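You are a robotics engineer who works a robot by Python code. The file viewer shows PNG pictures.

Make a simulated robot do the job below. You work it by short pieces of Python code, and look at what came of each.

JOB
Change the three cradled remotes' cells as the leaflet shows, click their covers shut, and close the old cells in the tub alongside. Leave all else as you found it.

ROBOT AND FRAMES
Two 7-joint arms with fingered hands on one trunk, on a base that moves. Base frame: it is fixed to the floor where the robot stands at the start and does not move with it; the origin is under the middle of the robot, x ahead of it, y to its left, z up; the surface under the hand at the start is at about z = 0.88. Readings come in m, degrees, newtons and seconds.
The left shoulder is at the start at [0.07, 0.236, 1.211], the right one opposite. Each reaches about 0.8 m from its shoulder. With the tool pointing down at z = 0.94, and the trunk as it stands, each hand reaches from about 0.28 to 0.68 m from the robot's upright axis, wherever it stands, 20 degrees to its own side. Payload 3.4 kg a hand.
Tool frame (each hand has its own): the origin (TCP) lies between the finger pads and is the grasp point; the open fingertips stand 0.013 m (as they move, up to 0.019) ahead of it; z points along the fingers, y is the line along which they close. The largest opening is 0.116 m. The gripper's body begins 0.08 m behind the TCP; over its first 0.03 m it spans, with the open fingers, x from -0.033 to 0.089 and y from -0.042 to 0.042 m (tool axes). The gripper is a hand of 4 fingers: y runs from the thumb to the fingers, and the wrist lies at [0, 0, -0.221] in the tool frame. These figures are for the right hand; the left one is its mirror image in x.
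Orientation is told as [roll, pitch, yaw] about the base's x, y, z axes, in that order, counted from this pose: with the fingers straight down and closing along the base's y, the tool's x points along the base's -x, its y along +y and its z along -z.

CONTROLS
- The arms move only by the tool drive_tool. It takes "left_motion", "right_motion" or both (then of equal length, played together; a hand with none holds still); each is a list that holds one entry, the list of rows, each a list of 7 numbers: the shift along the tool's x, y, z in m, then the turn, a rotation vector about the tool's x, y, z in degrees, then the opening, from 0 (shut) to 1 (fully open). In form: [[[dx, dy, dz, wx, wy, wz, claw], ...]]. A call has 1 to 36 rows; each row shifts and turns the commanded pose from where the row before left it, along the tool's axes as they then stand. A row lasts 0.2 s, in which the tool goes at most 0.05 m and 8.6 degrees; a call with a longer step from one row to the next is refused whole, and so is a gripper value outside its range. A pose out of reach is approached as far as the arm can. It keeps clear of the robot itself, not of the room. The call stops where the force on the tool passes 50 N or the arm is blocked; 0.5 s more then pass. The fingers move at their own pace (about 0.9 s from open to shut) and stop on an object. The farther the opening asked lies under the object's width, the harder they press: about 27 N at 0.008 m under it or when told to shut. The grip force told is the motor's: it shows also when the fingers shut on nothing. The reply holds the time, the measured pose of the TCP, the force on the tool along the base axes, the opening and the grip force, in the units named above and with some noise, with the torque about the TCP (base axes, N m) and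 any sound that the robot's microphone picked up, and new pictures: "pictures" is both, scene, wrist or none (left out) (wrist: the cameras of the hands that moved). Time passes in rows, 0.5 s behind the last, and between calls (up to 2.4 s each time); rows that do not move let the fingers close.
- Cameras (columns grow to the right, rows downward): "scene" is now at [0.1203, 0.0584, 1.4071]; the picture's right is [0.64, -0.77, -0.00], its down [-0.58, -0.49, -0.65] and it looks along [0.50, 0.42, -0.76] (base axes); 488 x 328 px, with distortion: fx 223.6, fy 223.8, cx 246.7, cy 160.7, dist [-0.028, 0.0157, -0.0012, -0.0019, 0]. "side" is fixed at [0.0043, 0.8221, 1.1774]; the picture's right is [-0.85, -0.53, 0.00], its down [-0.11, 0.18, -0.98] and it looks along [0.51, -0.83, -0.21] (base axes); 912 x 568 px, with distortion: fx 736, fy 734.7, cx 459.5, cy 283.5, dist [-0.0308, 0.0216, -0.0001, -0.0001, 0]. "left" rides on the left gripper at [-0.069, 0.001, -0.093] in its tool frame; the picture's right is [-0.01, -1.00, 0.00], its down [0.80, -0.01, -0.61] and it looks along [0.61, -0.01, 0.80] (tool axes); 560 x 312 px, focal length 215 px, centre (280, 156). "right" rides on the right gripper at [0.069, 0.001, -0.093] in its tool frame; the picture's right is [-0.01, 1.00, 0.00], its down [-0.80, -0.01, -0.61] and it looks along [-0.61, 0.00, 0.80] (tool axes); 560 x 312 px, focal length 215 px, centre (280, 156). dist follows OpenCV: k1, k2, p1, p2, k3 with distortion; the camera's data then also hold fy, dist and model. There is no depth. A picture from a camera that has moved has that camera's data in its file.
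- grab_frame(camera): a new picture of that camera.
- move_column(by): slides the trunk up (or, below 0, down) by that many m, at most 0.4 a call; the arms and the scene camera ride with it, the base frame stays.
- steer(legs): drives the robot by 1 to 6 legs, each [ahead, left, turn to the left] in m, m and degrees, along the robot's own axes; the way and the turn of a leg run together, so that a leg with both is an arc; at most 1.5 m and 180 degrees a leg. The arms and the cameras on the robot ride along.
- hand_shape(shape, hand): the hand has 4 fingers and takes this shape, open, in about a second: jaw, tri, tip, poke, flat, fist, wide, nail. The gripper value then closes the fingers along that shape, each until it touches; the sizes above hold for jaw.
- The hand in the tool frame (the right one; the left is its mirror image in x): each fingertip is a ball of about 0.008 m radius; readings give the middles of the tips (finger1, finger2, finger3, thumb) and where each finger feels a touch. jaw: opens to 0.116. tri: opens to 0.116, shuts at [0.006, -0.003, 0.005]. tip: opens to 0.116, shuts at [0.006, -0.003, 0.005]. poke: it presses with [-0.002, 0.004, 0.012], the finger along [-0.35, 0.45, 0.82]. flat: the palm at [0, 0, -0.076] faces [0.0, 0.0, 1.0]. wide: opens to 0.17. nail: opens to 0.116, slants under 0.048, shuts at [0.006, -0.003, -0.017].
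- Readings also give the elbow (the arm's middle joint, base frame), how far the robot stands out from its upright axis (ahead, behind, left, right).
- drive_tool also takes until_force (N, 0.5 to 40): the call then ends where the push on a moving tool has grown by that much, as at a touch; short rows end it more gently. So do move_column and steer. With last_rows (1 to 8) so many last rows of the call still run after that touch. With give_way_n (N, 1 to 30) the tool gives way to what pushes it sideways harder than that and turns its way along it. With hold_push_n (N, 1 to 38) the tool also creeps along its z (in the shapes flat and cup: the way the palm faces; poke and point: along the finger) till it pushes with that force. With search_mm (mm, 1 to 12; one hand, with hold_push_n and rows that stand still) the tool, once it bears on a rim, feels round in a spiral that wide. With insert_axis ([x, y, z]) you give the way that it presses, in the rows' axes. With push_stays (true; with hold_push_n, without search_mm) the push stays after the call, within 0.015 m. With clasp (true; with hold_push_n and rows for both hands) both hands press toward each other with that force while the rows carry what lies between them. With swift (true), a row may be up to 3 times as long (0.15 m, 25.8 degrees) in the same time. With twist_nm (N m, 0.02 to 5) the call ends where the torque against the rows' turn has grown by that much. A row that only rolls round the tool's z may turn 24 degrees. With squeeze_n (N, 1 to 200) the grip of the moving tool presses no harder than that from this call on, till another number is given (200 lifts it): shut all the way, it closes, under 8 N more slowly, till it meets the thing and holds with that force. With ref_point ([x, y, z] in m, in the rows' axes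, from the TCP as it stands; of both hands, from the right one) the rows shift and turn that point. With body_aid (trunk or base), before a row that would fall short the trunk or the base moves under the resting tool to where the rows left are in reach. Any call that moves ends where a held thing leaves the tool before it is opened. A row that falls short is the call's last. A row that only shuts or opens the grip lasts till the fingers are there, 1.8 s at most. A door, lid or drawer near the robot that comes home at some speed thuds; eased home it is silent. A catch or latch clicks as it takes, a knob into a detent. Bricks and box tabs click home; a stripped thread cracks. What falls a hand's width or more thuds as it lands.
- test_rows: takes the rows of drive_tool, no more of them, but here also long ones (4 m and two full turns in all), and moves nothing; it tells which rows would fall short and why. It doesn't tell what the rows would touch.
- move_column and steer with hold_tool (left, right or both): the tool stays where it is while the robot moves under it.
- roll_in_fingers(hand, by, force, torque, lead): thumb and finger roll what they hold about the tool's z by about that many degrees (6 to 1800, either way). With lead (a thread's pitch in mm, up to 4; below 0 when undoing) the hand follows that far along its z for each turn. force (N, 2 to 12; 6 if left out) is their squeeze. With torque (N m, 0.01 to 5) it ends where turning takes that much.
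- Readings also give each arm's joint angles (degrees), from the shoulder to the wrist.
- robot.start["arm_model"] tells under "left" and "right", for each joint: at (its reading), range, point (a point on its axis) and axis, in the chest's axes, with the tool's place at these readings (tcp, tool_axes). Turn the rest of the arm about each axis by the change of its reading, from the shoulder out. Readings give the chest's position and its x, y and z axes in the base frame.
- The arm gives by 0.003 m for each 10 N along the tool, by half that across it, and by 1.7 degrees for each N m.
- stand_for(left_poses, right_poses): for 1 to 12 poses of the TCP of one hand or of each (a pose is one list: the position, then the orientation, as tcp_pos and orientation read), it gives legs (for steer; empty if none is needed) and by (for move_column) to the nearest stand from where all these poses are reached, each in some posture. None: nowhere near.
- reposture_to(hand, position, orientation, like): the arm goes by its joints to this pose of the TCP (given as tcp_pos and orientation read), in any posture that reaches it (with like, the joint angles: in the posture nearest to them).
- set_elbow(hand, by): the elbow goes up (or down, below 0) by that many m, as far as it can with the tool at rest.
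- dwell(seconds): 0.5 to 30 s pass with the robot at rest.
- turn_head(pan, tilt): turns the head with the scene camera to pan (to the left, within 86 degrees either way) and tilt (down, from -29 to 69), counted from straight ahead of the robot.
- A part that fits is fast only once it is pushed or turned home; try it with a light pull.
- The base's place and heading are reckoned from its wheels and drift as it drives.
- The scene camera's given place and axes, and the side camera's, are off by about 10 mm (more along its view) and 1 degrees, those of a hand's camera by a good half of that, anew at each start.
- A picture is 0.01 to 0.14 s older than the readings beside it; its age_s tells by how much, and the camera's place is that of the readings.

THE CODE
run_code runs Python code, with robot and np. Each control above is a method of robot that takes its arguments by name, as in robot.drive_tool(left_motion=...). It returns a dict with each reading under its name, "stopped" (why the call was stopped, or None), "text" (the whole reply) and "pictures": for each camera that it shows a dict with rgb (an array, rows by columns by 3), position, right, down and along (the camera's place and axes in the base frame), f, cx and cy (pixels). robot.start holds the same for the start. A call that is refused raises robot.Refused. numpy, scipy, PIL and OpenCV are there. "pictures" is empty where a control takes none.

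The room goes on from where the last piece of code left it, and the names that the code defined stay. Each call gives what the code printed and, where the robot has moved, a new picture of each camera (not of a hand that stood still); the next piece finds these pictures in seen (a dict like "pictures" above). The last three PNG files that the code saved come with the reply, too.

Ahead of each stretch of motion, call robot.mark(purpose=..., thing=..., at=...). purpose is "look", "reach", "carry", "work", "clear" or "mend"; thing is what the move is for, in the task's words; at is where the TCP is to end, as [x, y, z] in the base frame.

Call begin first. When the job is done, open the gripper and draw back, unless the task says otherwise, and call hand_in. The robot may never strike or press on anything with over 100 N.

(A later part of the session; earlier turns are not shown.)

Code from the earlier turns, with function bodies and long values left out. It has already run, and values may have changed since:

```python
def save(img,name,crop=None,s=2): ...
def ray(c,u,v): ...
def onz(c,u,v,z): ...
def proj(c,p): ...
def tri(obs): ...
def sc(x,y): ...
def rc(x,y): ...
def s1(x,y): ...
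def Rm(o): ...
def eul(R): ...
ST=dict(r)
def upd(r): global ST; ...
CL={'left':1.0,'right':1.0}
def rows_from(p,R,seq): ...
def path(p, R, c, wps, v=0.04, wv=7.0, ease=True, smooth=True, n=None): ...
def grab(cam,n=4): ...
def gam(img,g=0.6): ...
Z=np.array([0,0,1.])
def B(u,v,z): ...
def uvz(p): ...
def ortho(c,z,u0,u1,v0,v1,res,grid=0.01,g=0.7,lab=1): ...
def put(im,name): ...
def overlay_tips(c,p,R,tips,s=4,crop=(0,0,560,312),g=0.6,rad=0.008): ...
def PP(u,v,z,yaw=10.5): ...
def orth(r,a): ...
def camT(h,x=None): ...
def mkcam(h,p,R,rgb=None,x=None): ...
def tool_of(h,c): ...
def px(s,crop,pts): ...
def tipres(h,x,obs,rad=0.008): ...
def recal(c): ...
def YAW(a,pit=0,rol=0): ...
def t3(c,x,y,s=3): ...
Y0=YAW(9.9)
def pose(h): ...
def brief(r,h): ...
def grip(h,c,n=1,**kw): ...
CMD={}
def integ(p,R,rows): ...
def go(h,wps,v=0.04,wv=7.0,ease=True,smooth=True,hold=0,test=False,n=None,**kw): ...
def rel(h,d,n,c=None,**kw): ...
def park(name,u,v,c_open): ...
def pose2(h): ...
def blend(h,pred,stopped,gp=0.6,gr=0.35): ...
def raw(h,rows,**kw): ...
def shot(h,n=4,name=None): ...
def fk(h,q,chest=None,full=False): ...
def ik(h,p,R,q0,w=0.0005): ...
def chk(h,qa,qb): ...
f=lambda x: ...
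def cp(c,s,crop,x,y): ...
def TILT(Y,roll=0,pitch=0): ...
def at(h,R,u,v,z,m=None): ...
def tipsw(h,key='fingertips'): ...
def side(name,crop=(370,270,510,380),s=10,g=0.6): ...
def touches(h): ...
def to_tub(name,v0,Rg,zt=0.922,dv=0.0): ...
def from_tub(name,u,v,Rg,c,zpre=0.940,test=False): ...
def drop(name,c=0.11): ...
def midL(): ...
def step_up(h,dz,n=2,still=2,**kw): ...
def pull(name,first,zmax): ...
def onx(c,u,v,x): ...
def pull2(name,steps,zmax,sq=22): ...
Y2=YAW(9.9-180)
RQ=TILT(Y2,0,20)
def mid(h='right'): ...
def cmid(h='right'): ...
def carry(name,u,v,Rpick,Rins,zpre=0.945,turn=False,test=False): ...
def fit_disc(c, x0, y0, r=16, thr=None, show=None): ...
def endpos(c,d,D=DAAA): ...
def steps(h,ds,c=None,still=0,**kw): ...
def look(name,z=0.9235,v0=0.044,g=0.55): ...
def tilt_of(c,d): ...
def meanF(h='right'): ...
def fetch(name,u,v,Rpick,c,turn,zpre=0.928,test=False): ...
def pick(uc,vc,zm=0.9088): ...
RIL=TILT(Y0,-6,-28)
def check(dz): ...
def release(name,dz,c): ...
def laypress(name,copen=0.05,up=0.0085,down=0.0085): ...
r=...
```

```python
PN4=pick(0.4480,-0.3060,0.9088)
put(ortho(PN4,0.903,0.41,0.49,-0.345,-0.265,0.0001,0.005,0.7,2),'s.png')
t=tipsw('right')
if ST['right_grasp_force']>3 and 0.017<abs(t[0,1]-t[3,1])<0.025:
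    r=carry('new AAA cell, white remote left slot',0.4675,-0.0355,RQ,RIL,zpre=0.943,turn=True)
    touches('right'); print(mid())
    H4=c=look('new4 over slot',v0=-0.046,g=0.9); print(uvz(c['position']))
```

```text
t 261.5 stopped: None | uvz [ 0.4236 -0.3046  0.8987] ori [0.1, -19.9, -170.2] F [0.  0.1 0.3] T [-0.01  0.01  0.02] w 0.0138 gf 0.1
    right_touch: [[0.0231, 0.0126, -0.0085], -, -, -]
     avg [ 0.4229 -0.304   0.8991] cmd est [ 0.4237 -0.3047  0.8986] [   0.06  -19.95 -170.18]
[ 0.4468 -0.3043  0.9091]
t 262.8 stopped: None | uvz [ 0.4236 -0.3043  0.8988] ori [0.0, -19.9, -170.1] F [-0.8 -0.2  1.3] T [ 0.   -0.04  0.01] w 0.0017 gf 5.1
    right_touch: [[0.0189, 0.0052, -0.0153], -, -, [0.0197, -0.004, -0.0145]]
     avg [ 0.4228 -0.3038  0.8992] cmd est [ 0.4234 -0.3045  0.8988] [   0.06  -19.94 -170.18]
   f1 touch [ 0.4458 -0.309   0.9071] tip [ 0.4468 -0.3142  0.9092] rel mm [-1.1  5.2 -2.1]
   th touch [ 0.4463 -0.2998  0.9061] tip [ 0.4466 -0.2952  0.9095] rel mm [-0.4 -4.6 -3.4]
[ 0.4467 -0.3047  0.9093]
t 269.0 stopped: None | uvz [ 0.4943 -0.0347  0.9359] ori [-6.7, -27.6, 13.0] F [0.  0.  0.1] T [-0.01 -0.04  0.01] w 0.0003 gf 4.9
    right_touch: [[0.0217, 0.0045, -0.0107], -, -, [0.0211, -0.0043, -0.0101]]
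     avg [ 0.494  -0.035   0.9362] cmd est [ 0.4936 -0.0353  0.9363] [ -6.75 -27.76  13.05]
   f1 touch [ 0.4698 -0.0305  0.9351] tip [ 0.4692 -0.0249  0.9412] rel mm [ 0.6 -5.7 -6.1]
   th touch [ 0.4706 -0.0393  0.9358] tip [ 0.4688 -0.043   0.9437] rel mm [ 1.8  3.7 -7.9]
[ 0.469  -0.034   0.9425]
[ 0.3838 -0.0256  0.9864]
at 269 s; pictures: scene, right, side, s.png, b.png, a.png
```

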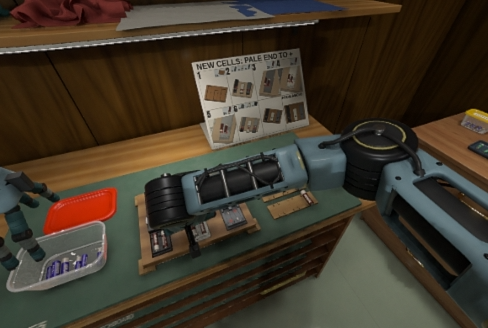

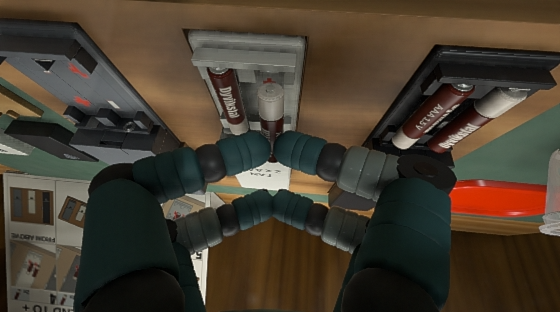

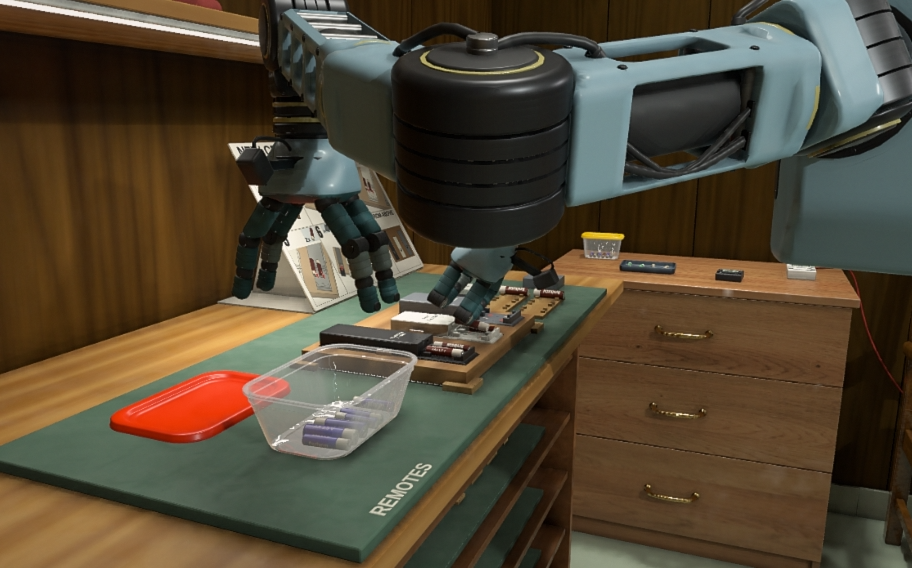

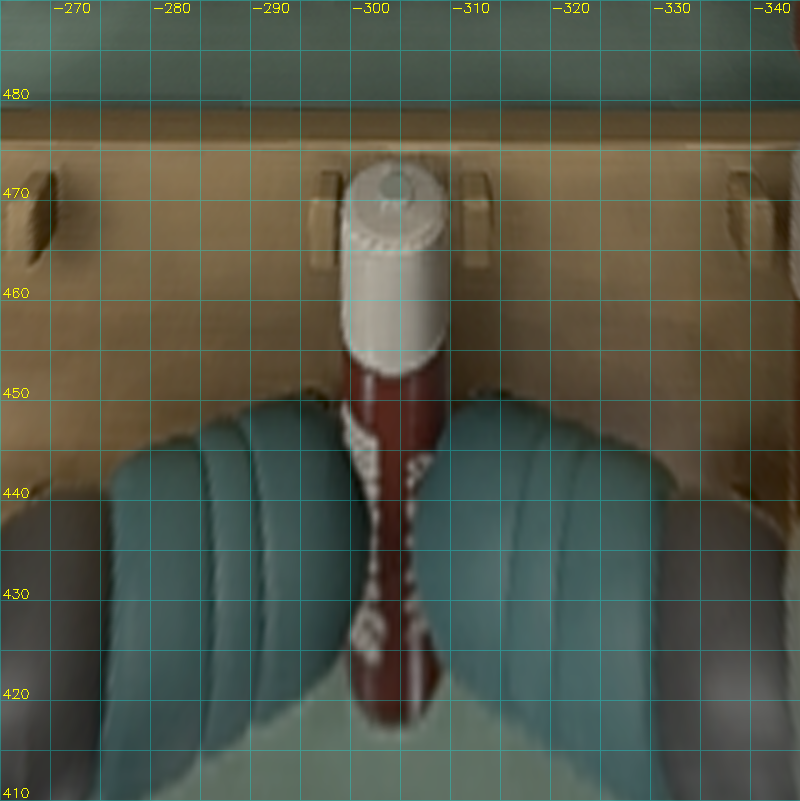

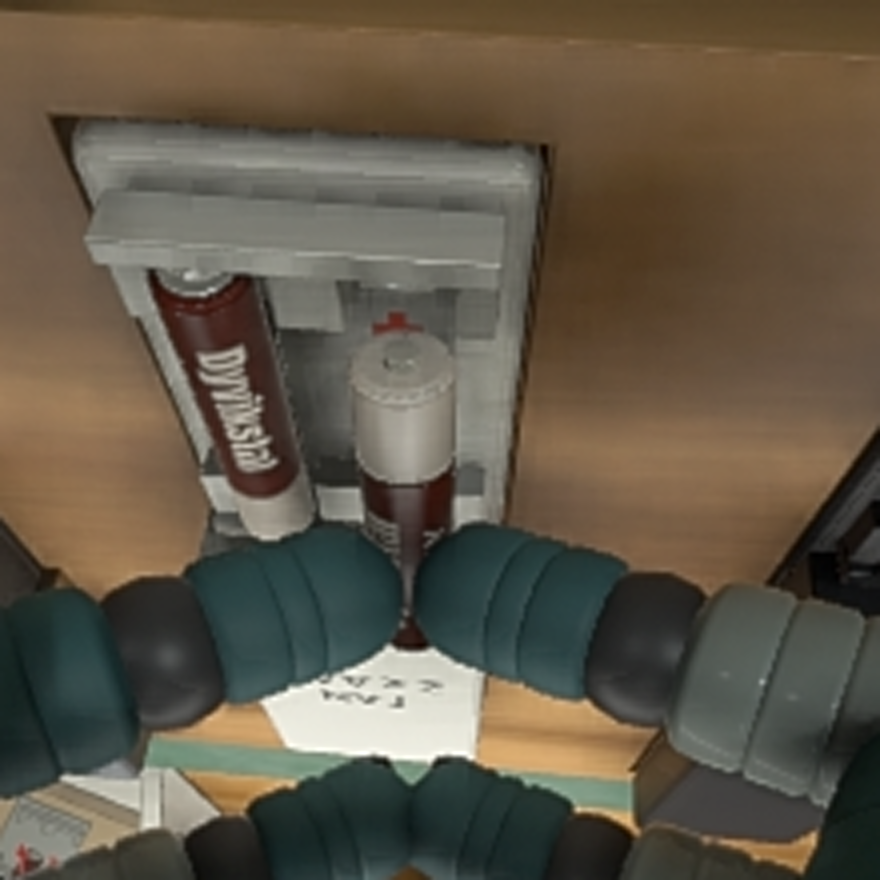

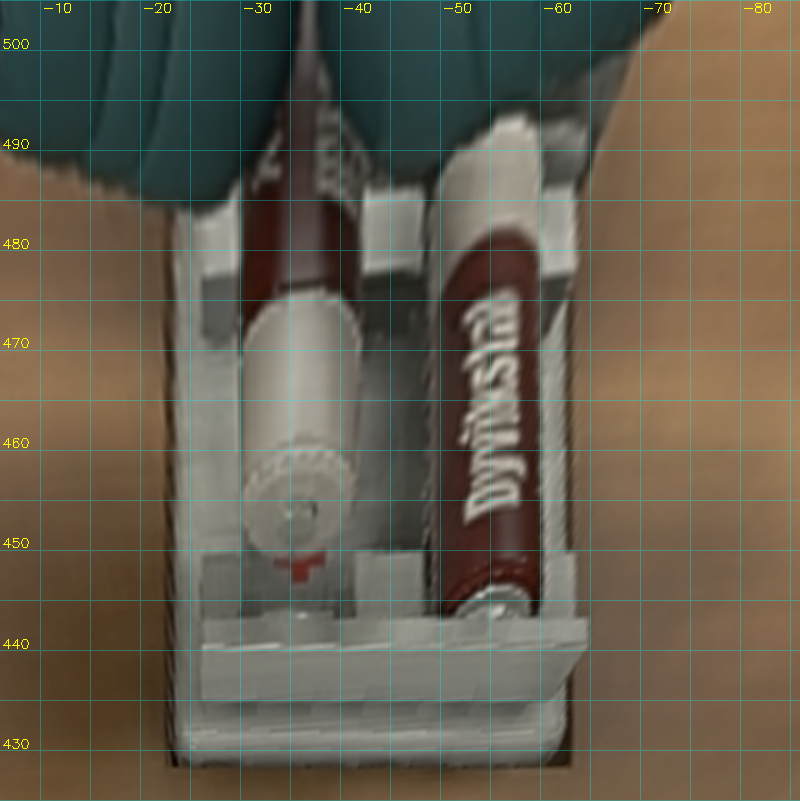

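```python
r=steps('right',[(0,-0.001,-0.0025),(0,0,-0.0025),(-0.0006,0,-0.0015),(-0.0006,0,-0.001),(0,0,-0.002)])
touches('right'); print(mid())
c=look('new4 lowered',v0=-0.046,g=0.9)
```

```text
t 270.4 stopped: None | uvz [ 0.4934 -0.0377  0.926 ] ori [-6.6, -27.7, 12.9] F [-0.9  0.3  0.2] T [0.01 0.04 0.01] w 0.0003 gf 4.2
    right_touch: [[0.0212, 0.0052, -0.0101], -, -, [0.021, -0.0039, -0.0101]]
     avg [ 0.4927 -0.0375  0.9265] cmd est [ 0.4925 -0.0368  0.9267] [ -6.7  -27.72  12.99]
   f1 touch [ 0.4693 -0.0324  0.925 ] tip [ 0.468  -0.0274  0.9315] rel mm [ 1.3 -5.  -6.5]
   th touch [ 0.4694 -0.0415  0.926 ] tip [ 0.4675 -0.0456  0.934 ] rel mm [ 1.9  4.1 -7.9]
[ 0.4678 -0.0365  0.9328]
at 270 s; pictures: scene, right, side, b.png, a.png
```

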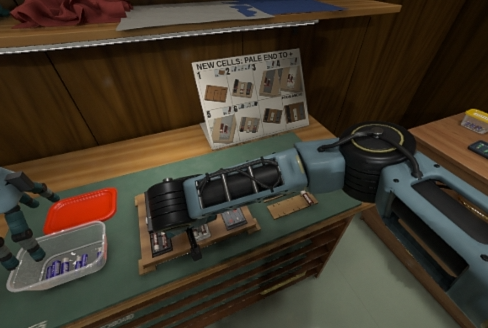

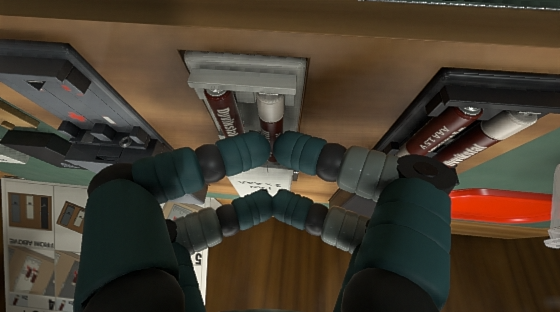

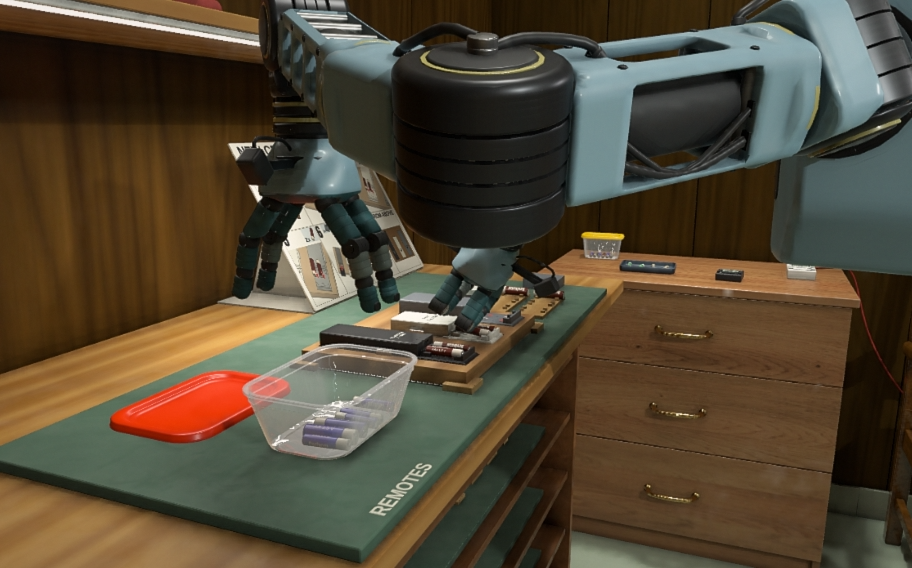

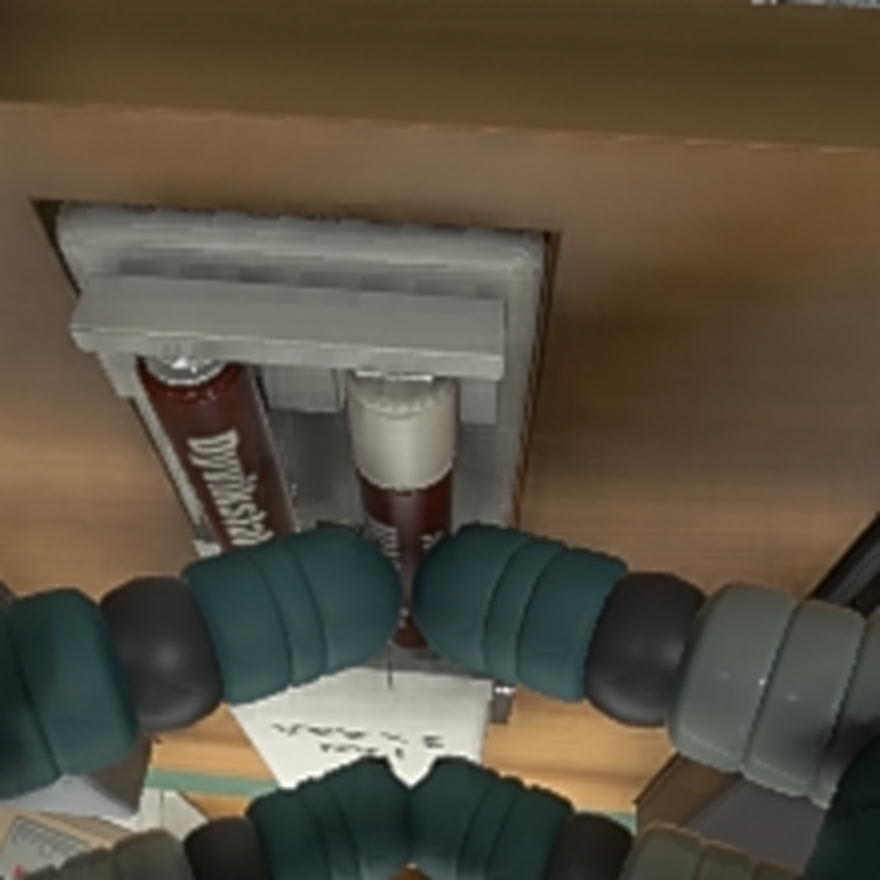

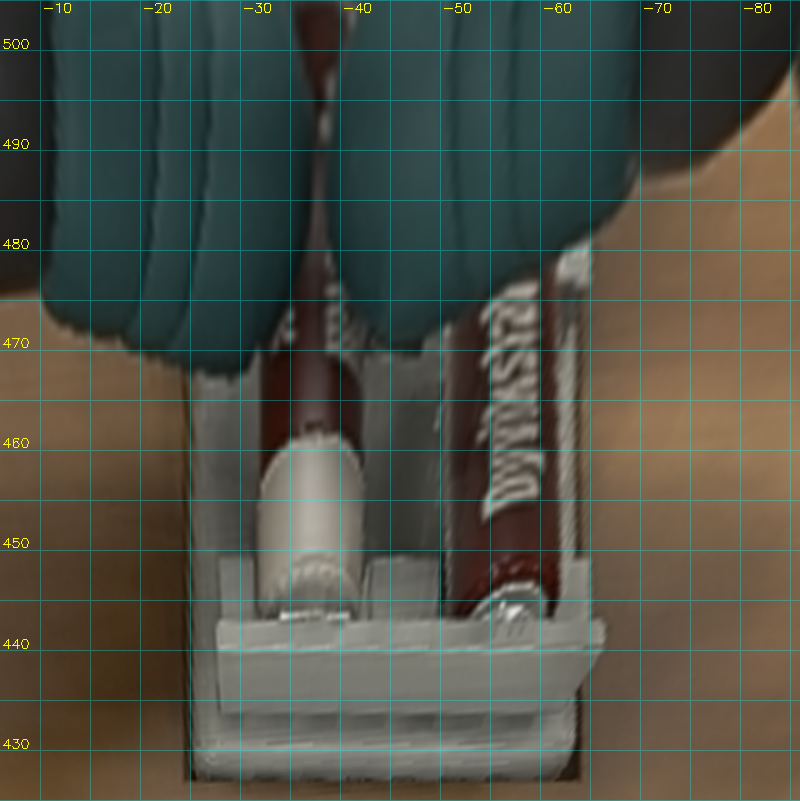

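```python
robot.mark(purpose='work',thing='new AAA cell, white remote left slot',at=(CMD['right'][0]-0.005*Z).tolist())
r=steps('right',[(0,0,-0.002),(0,0,-0.0018),(0,0,-0.0014)])
touches('right'); print(mid())
if 'snap' in r['text']:
    Fz=uvz(r['right_force'])[2]
    r=steps('right',[(0,0,min(0.004,0.0003+Fz*0.0004))],still=2); print(meanF())
    if 'pop' not in r['text']:
        robot.mark(purpose='clear',thing='new AAA cell, white remote left slot',at=(CMD['right'][0]+0.03*Z).tolist())
        r=grip('right',0.045); touches('right')
c=look('new4 pressed',v0=-0.046,g=0.9)
```

```text
t 271.5 stopped: None | uvz [ 0.4928 -0.0363  0.9221] ori [-6.6, -27.7, 12.9] F [3.9 1.  8.7] T [-0.01  0.19 -0.04] w 0.0003 gf 9.8
    right_touch: [[0.0211, 0.0054, -0.0102], -, -, [0.0208, -0.0036, -0.0097]]
    heard: snap
     avg [ 0.4929 -0.0365  0.9227] cmd est [ 0.4925 -0.0368  0.9215] [ -6.7  -27.72  12.99]
   f1 touch [ 0.4695 -0.0312  0.9213] tip [ 0.4683 -0.0266  0.9289] rel mm [ 1.1 -4.6 -7.6]
   th touch [ 0.47   -0.0402  0.9219] tip [ 0.4677 -0.0446  0.9301] rel mm [ 2.3  4.4 -8.2]
[ 0.468  -0.0356  0.9295]
t 272.6 stopped: None | uvz [ 0.4927 -0.0364  0.9232] ori [-6.6, -27.9, 12.8] F [ 1.   1.8 -1.5] T [ 0.02 -0.01 -0.04] w 0.0003 gf 10.3
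    right_touch: [[0.0213, 0.0065, -0.0109], -, -, [0.0221, -0.0045, -0.0096]]
     avg [ 0.4929 -0.0373  0.9241] cmd est [ 0.4925 -0.0368  0.9253] [ -6.7  -27.72  12.99]
[ 1.1  1.5 -0.8]
t 273.5 stopped: None | uvz [ 0.4941 -0.0366  0.9237] ori [-6.7, -27.6, 12.9] F [ 0.1 -0.7 -0.1] T [-0.03  0.01 -0.01] w 0.0049 gf 0.0
    heard: pop
     avg [ 0.4938 -0.0373  0.9243] cmd est [ 0.4928 -0.0369  0.925 ] [ -6.69 -27.71  12.98]
no touch
at 274 s; pictures: scene, right, side, b.png, a.png
```

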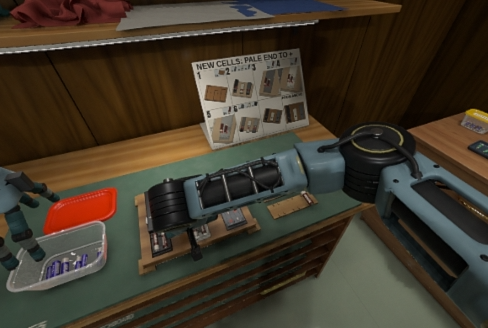

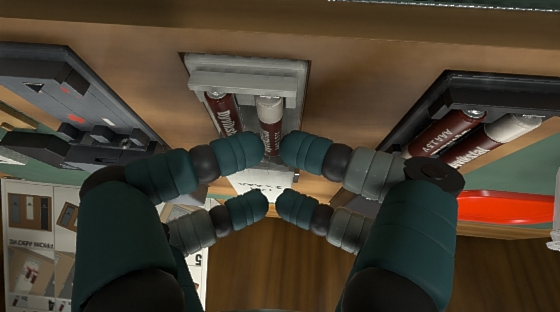

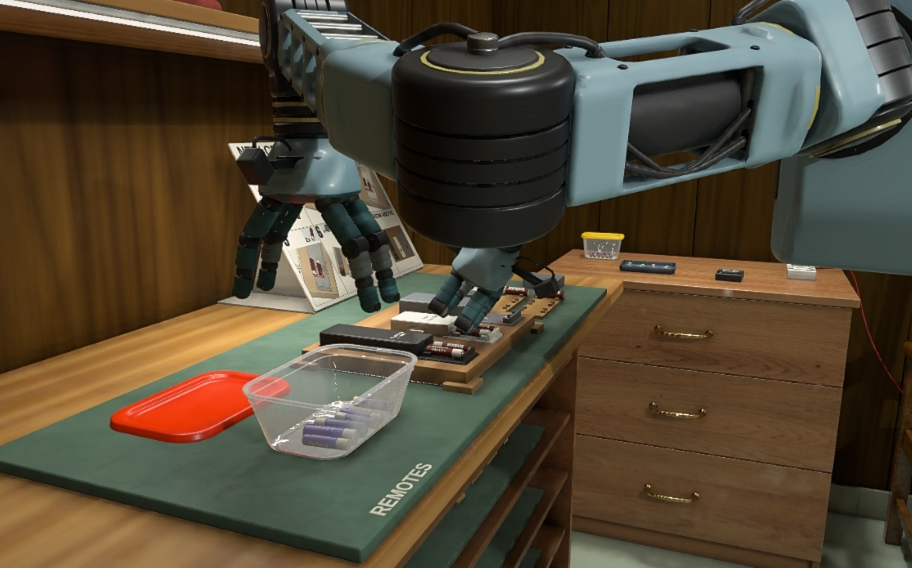

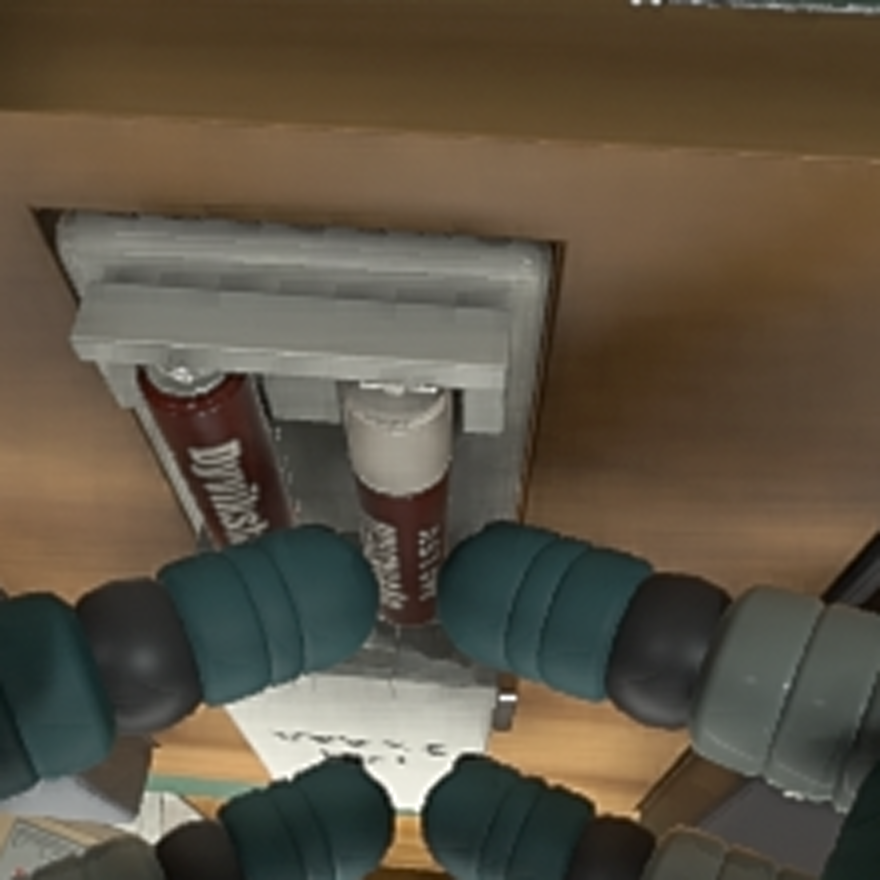

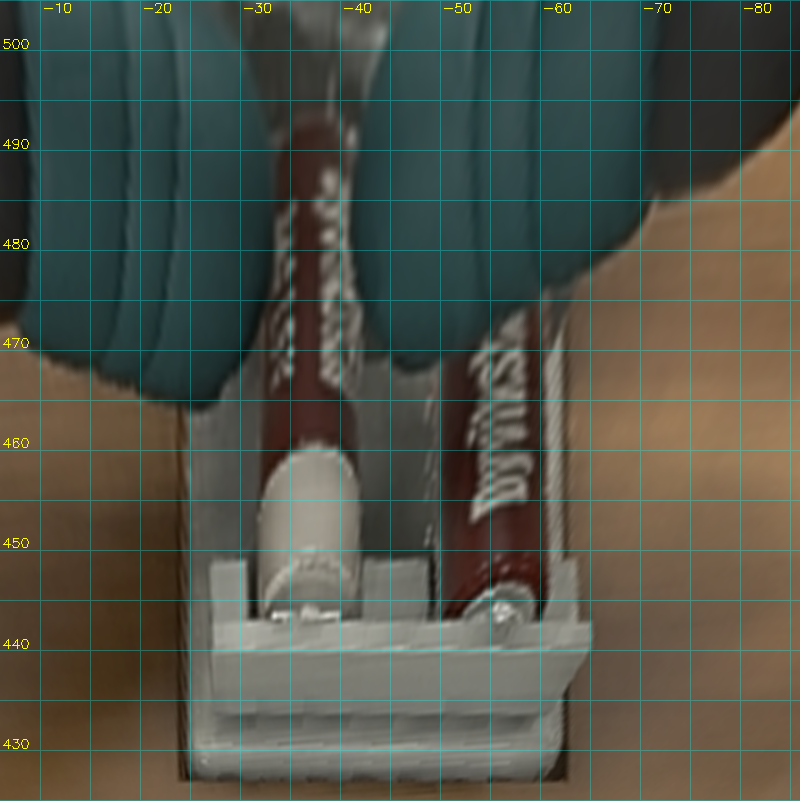

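```python
def toppress(name,up=0.008,down=0.008):
    robot.mark(purpose='work',thing=name,at=(CMD['right'][0]).tolist())
    p,R=CMD['right']; s=R.T@B(0,0,up); c=CL['right']; d=R.T@B(0,0,-down)
    return raw('right',[[*s/2,0,0,0,c],[*s/2,0,0,0,c],[0,0,0,0,0,0,0],[*d*0.4,0,0,0,0],[*d*0.25,0,0,0,0],[*d*0.2,0,0,0,0],[*d*0.15,0,0,0,0]])
r=toppress('new AAA cell, white remote left slot'); print(mid())
c=look('new4 top press',v0=-0.046,g=0.9)
```

```text
t 275.7 stopped: None | uvz [ 0.4926 -0.0363  0.9279] ori [-6.5, -27.7, 12.9] F [1.  0.7 8.9] T [-0.01  0.22 -0.01] w 0.0003 gf 10.3
    heard: snap
     avg [ 0.4923 -0.0365  0.9284] cmd est [ 0.4928 -0.0369  0.925 ] [ -6.69 -27.71  12.98]
[ 0.467  -0.036   0.9355]
at 276 s; pictures: scene, right, side, b.png, a.png
```

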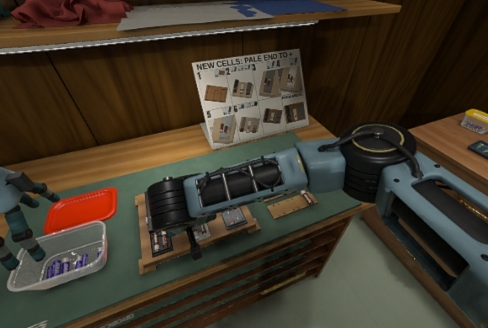

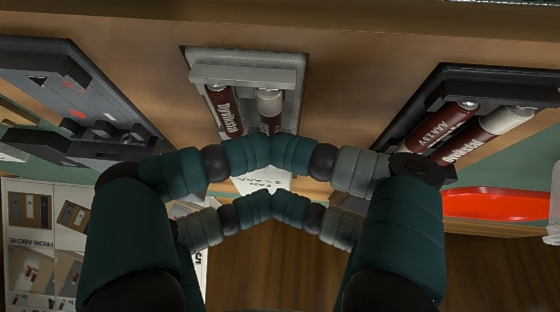

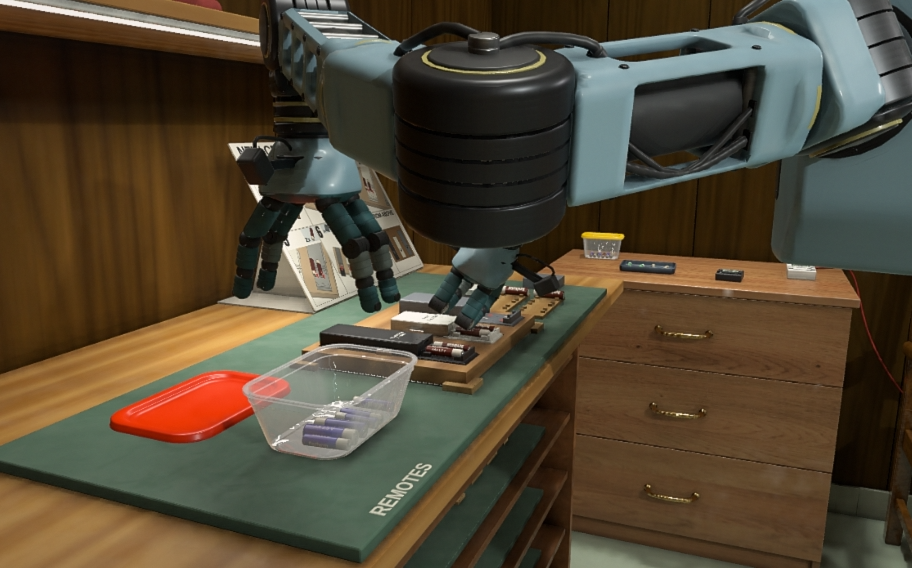

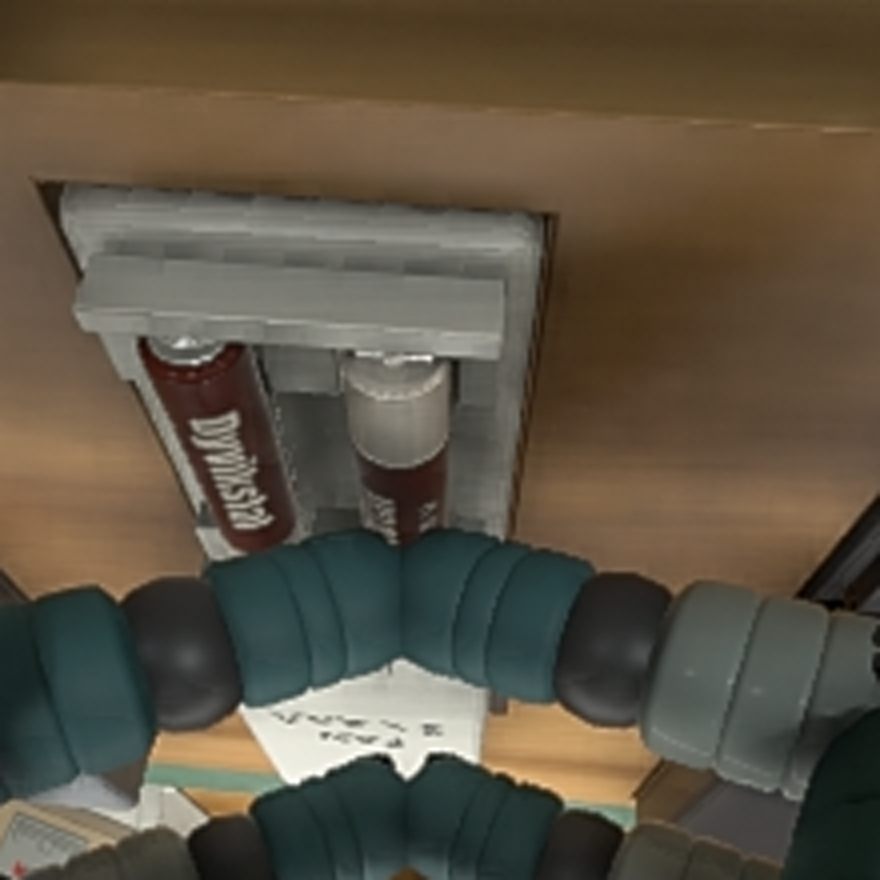

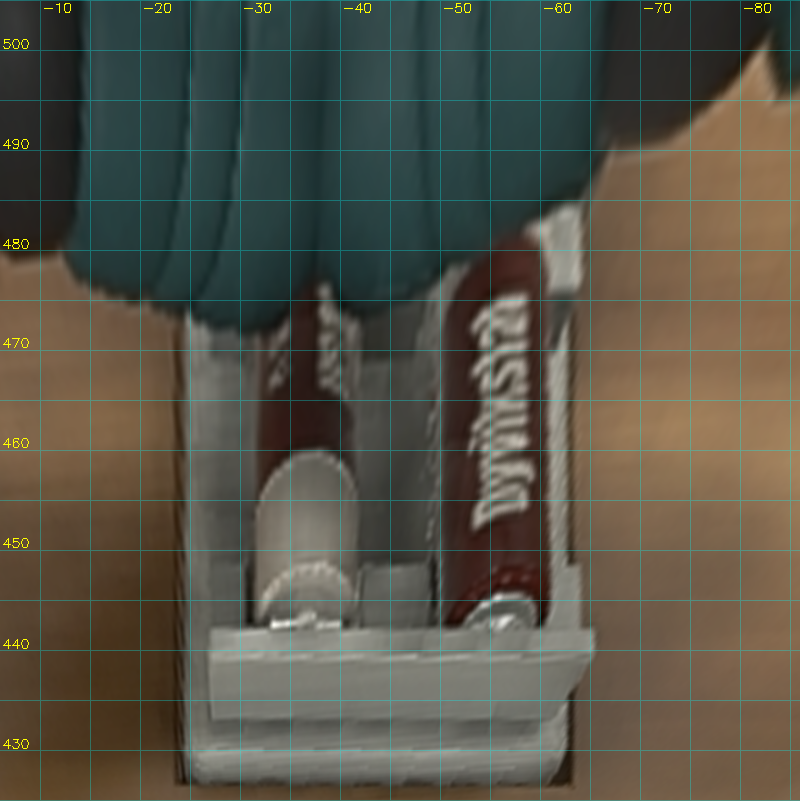

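```python
RP5=TILT(Y0,0,-25); RQ5=TILT(Y2,0,25); RI5=TILT(Y0,0,-33); RIL5=TILT(Y0,-11,-33)
r=fetch('new AA cell for the grey remote, right slot',0.5115,-0.352,RP5,0.16,False,zpre=0.930)
print(mid(),ST['right_joint angles'])
N5=c=shot('right',4,'over new5'); save(gam(c,0.7),'b.png',None,2)
put(ortho(c,0.9045,0.475,0.555,-0.39,-0.31,0.0001,0.005,0.7,2),'a.png')
```

```text
t 279.1 stopped: None | uvz [ 0.5366 -0.3525  0.9227] ori [-0.1, -25.3, 10.1] F [ 0.1  0.4 -0.2] T [ 0.01 -0.01  0.01] w 0.0183 gf 0.1
     avg [ 0.5367 -0.3522  0.9239] cmd est [ 0.5365 -0.3521  0.9234] [ -0.02 -25.07   9.96]
[ 0.5125 -0.3523  0.9311] [85.0, 54.7, -99.0, 94.7, 70.5, -56.0, -53.0]
at 279 s; pictures: scene, right, side, b.png, a.png
```

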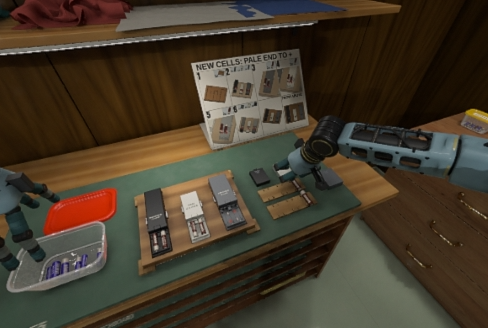

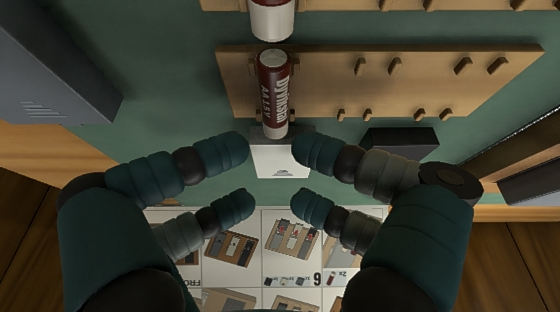

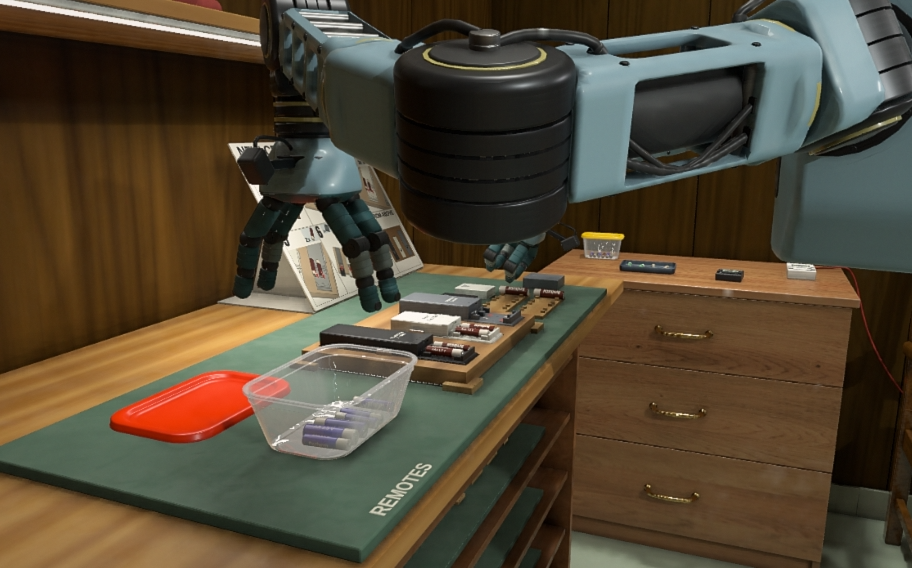

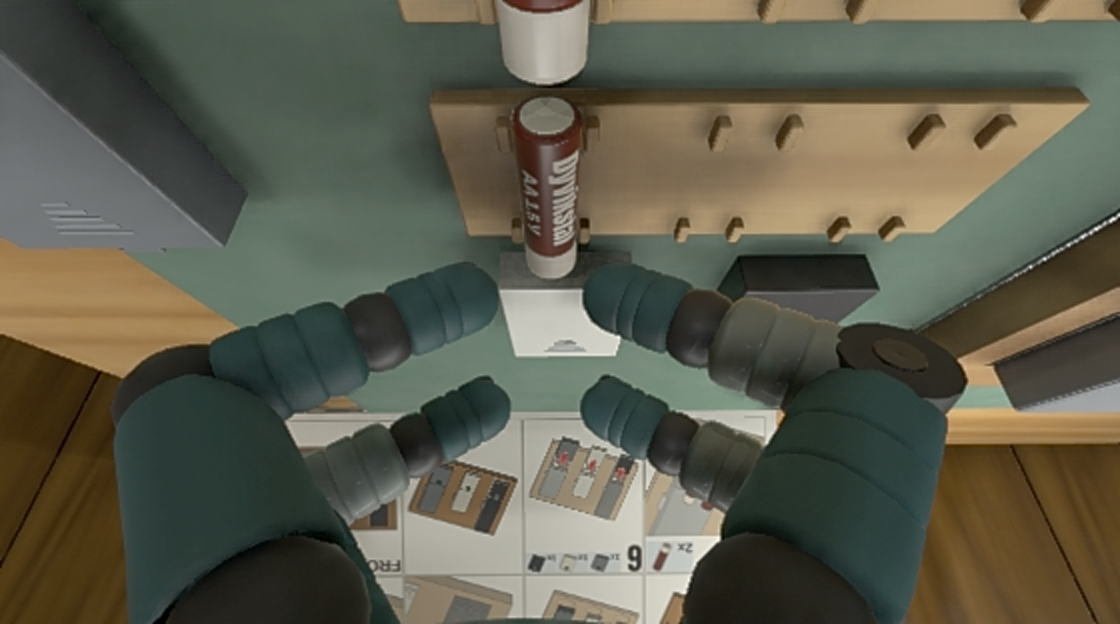

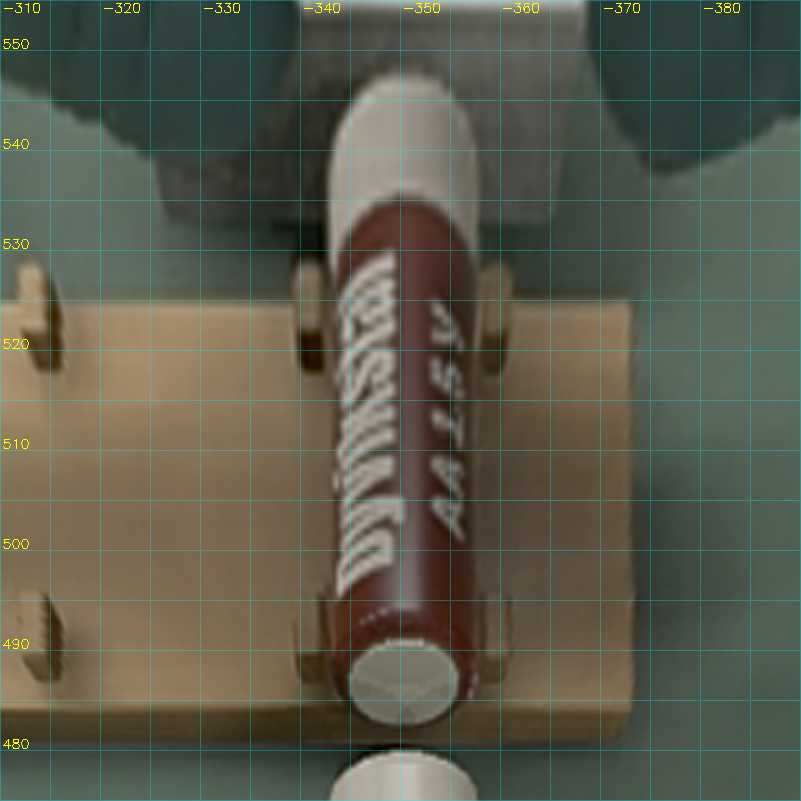

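```python
PN5=pick(0.5133,-0.3500,0.9096)
put(ortho(PN5,0.9045,0.475,0.555,-0.39,-0.31,0.0001,0.005,0.7,2),'s.png')
t=tipsw('right'); print(t)
if ST['right_grasp_force']>3 and 0.02<abs(t[0,1]-t[3,1])<0.031:
    r=carry('new AA cell, grey remote right slot',0.4705,-0.1475,RP5,RI5,zpre=0.947)
    touches('right'); print(mid())
    H5=c=look('new5 over slot',z=0.9255,v0=-0.136,g=0.7); print(uvz(c['position']))
```

```text
t 280.2 stopped: None | uvz [ 0.537  -0.3495  0.9009] ori [-0.1, -25.3, 10.1] F [0.  0.1 0.1] T [ 0.03  0.02 -0.02] w 0.0183 gf 0.1
    right_touch: [[0.0229, 0.0147, -0.0076], -, -, -]
     avg [ 0.5369 -0.3498  0.9011] cmd est [ 0.5372 -0.3498  0.9016] [ -0.04 -25.12   9.99]
[ 0.5127 -0.3499  0.9083]
t 281.0 stopped: None | uvz [ 0.5368 -0.3499  0.9007] ori [0.0, -25.2, 10.0] F [-0.   0.5  0.4] T [-0.01 -0.02  0.01] w 0.0074 gf 2.5
    right_touch: [[0.0202, 0.0073, -0.0134], -, -, [0.0188, -0.0068, -0.0159]]
     avg [ 0.5367 -0.3502  0.9009] cmd est [ 0.5371 -0.3499  0.9014] [ -0.03 -25.13   9.99]
   f1 touch [ 0.5127 -0.3429  0.9044] tip [ 0.5118 -0.3364  0.9086] rel mm [ 0.9 -6.5 -4.2]
   th touch [ 0.513  -0.357   0.9073] tip [ 0.5114 -0.365   0.9089] rel mm [ 1.5  8.  -1.6]
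[ 0.5116 -0.3507  0.9088]
[[ 0.5118 -0.3364  0.9086]
 [ 0.5466 -0.3428  0.926 ]
 [ 0.547  -0.3581  0.925 ]
 [ 0.5114 -0.365   0.9089]]
at 281 s; pictures: scene, right, side, b.png, s.png
```

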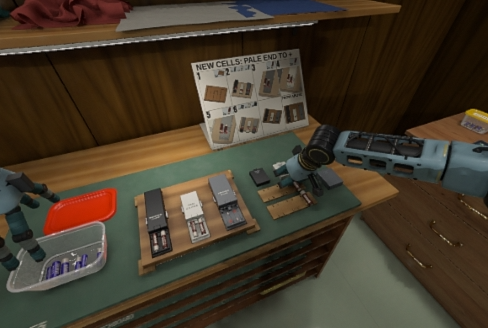

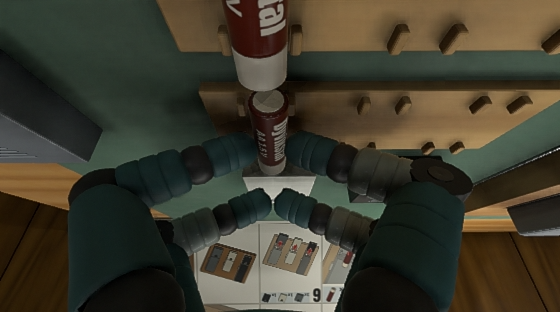

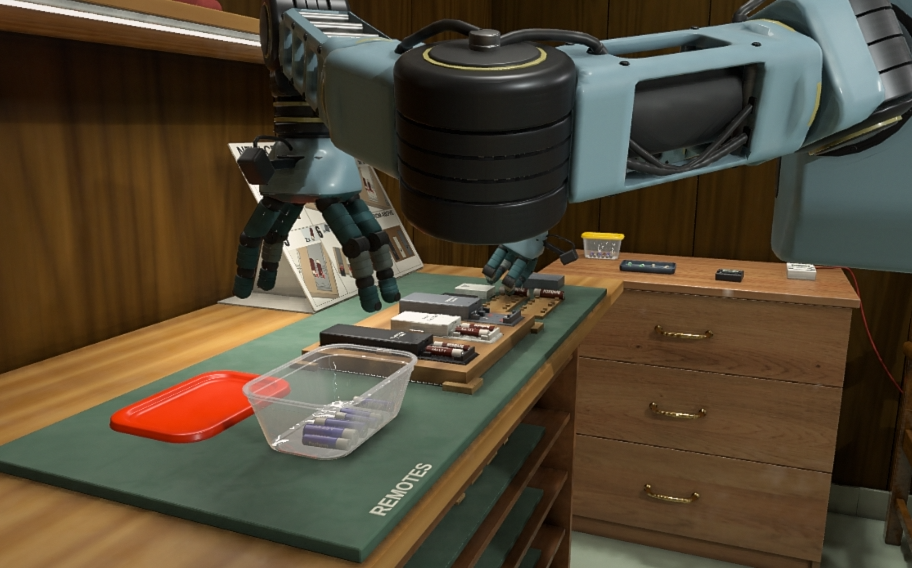

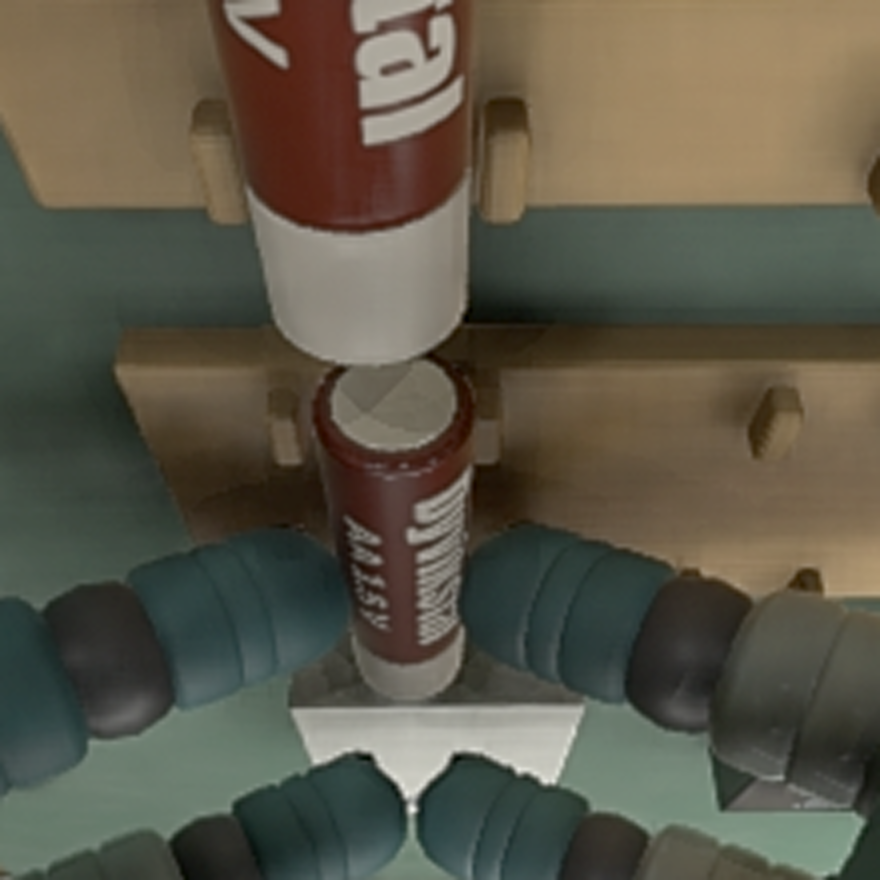

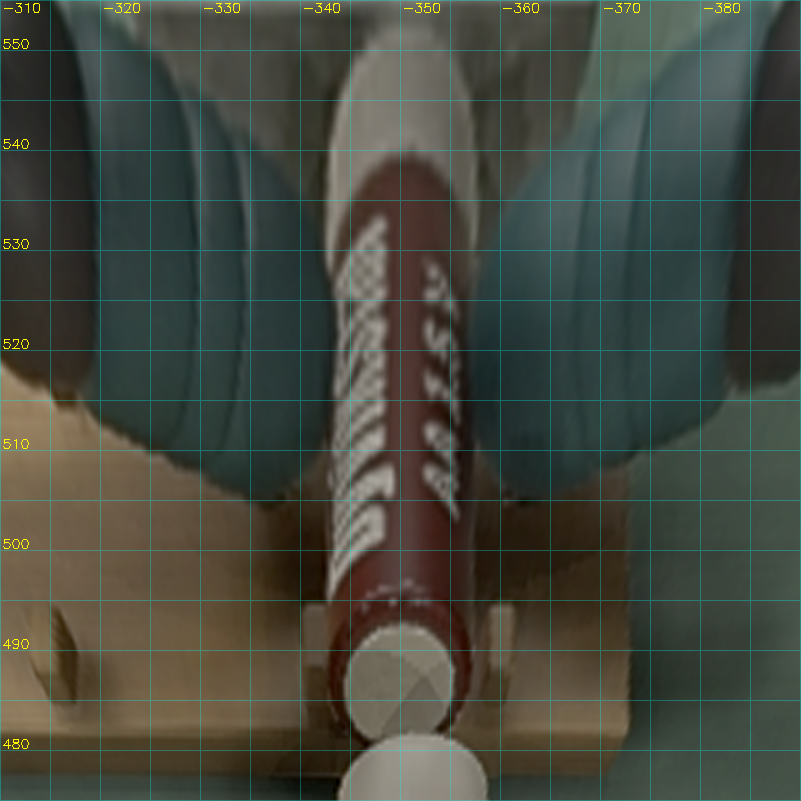

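```python
r=grip('right',0.0,n=2,squeeze_n=12); touches('right')
t=tipsw('right'); print(t)
if ST['right_grasp_force']>3.5 and 0.018<abs(t[0,1]-t[3,1])<0.031:
    r=carry('new AA cell, grey remote right slot',0.4705,-0.1475,RP5,RI5,zpre=0.947)
    touches('right'); print(mid())
    H5=c=look('new5 over slot',z=0.9255,v0=-0.136,g=0.7); print(uvz(c['position']))
```

```text
t 282.1 stopped: None | uvz [ 0.5368 -0.3499  0.9008] ori [0.0, -25.4, 10.1] F [-0.7 -0.8 -0.2] T [0.01 0.02 0.02] w 0.0061 gf 7.2
    right_touch: [[0.0199, 0.0066, -0.0169], -, -, [0.0204, -0.0068, -0.016]]
     avg [ 0.5367 -0.3502  0.901 ] cmd est [ 0.537  -0.35    0.9013] [ -0.03 -25.14  10.  ]
   f1 touch [ 0.5115 -0.3436  0.9077] tip [ 0.5118 -0.3383  0.9093] rel mm [-0.4 -5.3 -1.5]
   th touch [ 0.5114 -0.357   0.9067] tip [ 0.5116 -0.3622  0.9091] rel mm [-0.2  5.2 -2.4]
[[ 0.5118 -0.3383  0.9093]
 [ 0.5452 -0.3445  0.926 ]
 [ 0.5454 -0.3564  0.9254]
 [ 0.5116 -0.3622  0.9091]]
t 285.0 stopped: None | uvz [ 0.4954 -0.1456  0.9408] ori [-0.2, -32.8, 9.6] F [-0.1  0.3 -1. ] T [-0.   -0.02  0.03] w 0.0045 gf 12.6
    right_touch: [[0.0186, 0.0068, -0.0172], -, -, [0.019, -0.0057, -0.0159]]
     avg [ 0.496  -0.1461  0.9412] cmd est [ 0.496  -0.1465  0.9416] [ -0.07 -32.9    9.81]
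   f1 touch [ 0.4711 -0.1392  0.9456] tip [ 0.4704 -0.1341  0.9462] rel mm [ 0.7 -5.1 -0.6]
   th touch [ 0.4714 -0.1517  0.9443] tip [ 0.4705 -0.1569  0.9463] rel mm [ 0.9  5.2 -1.9]
[ 0.4705 -0.1455  0.9462]
[ 0.3819 -0.1412  0.9824]
at 285 s; pictures: scene, right, side, b.png, a.png
```

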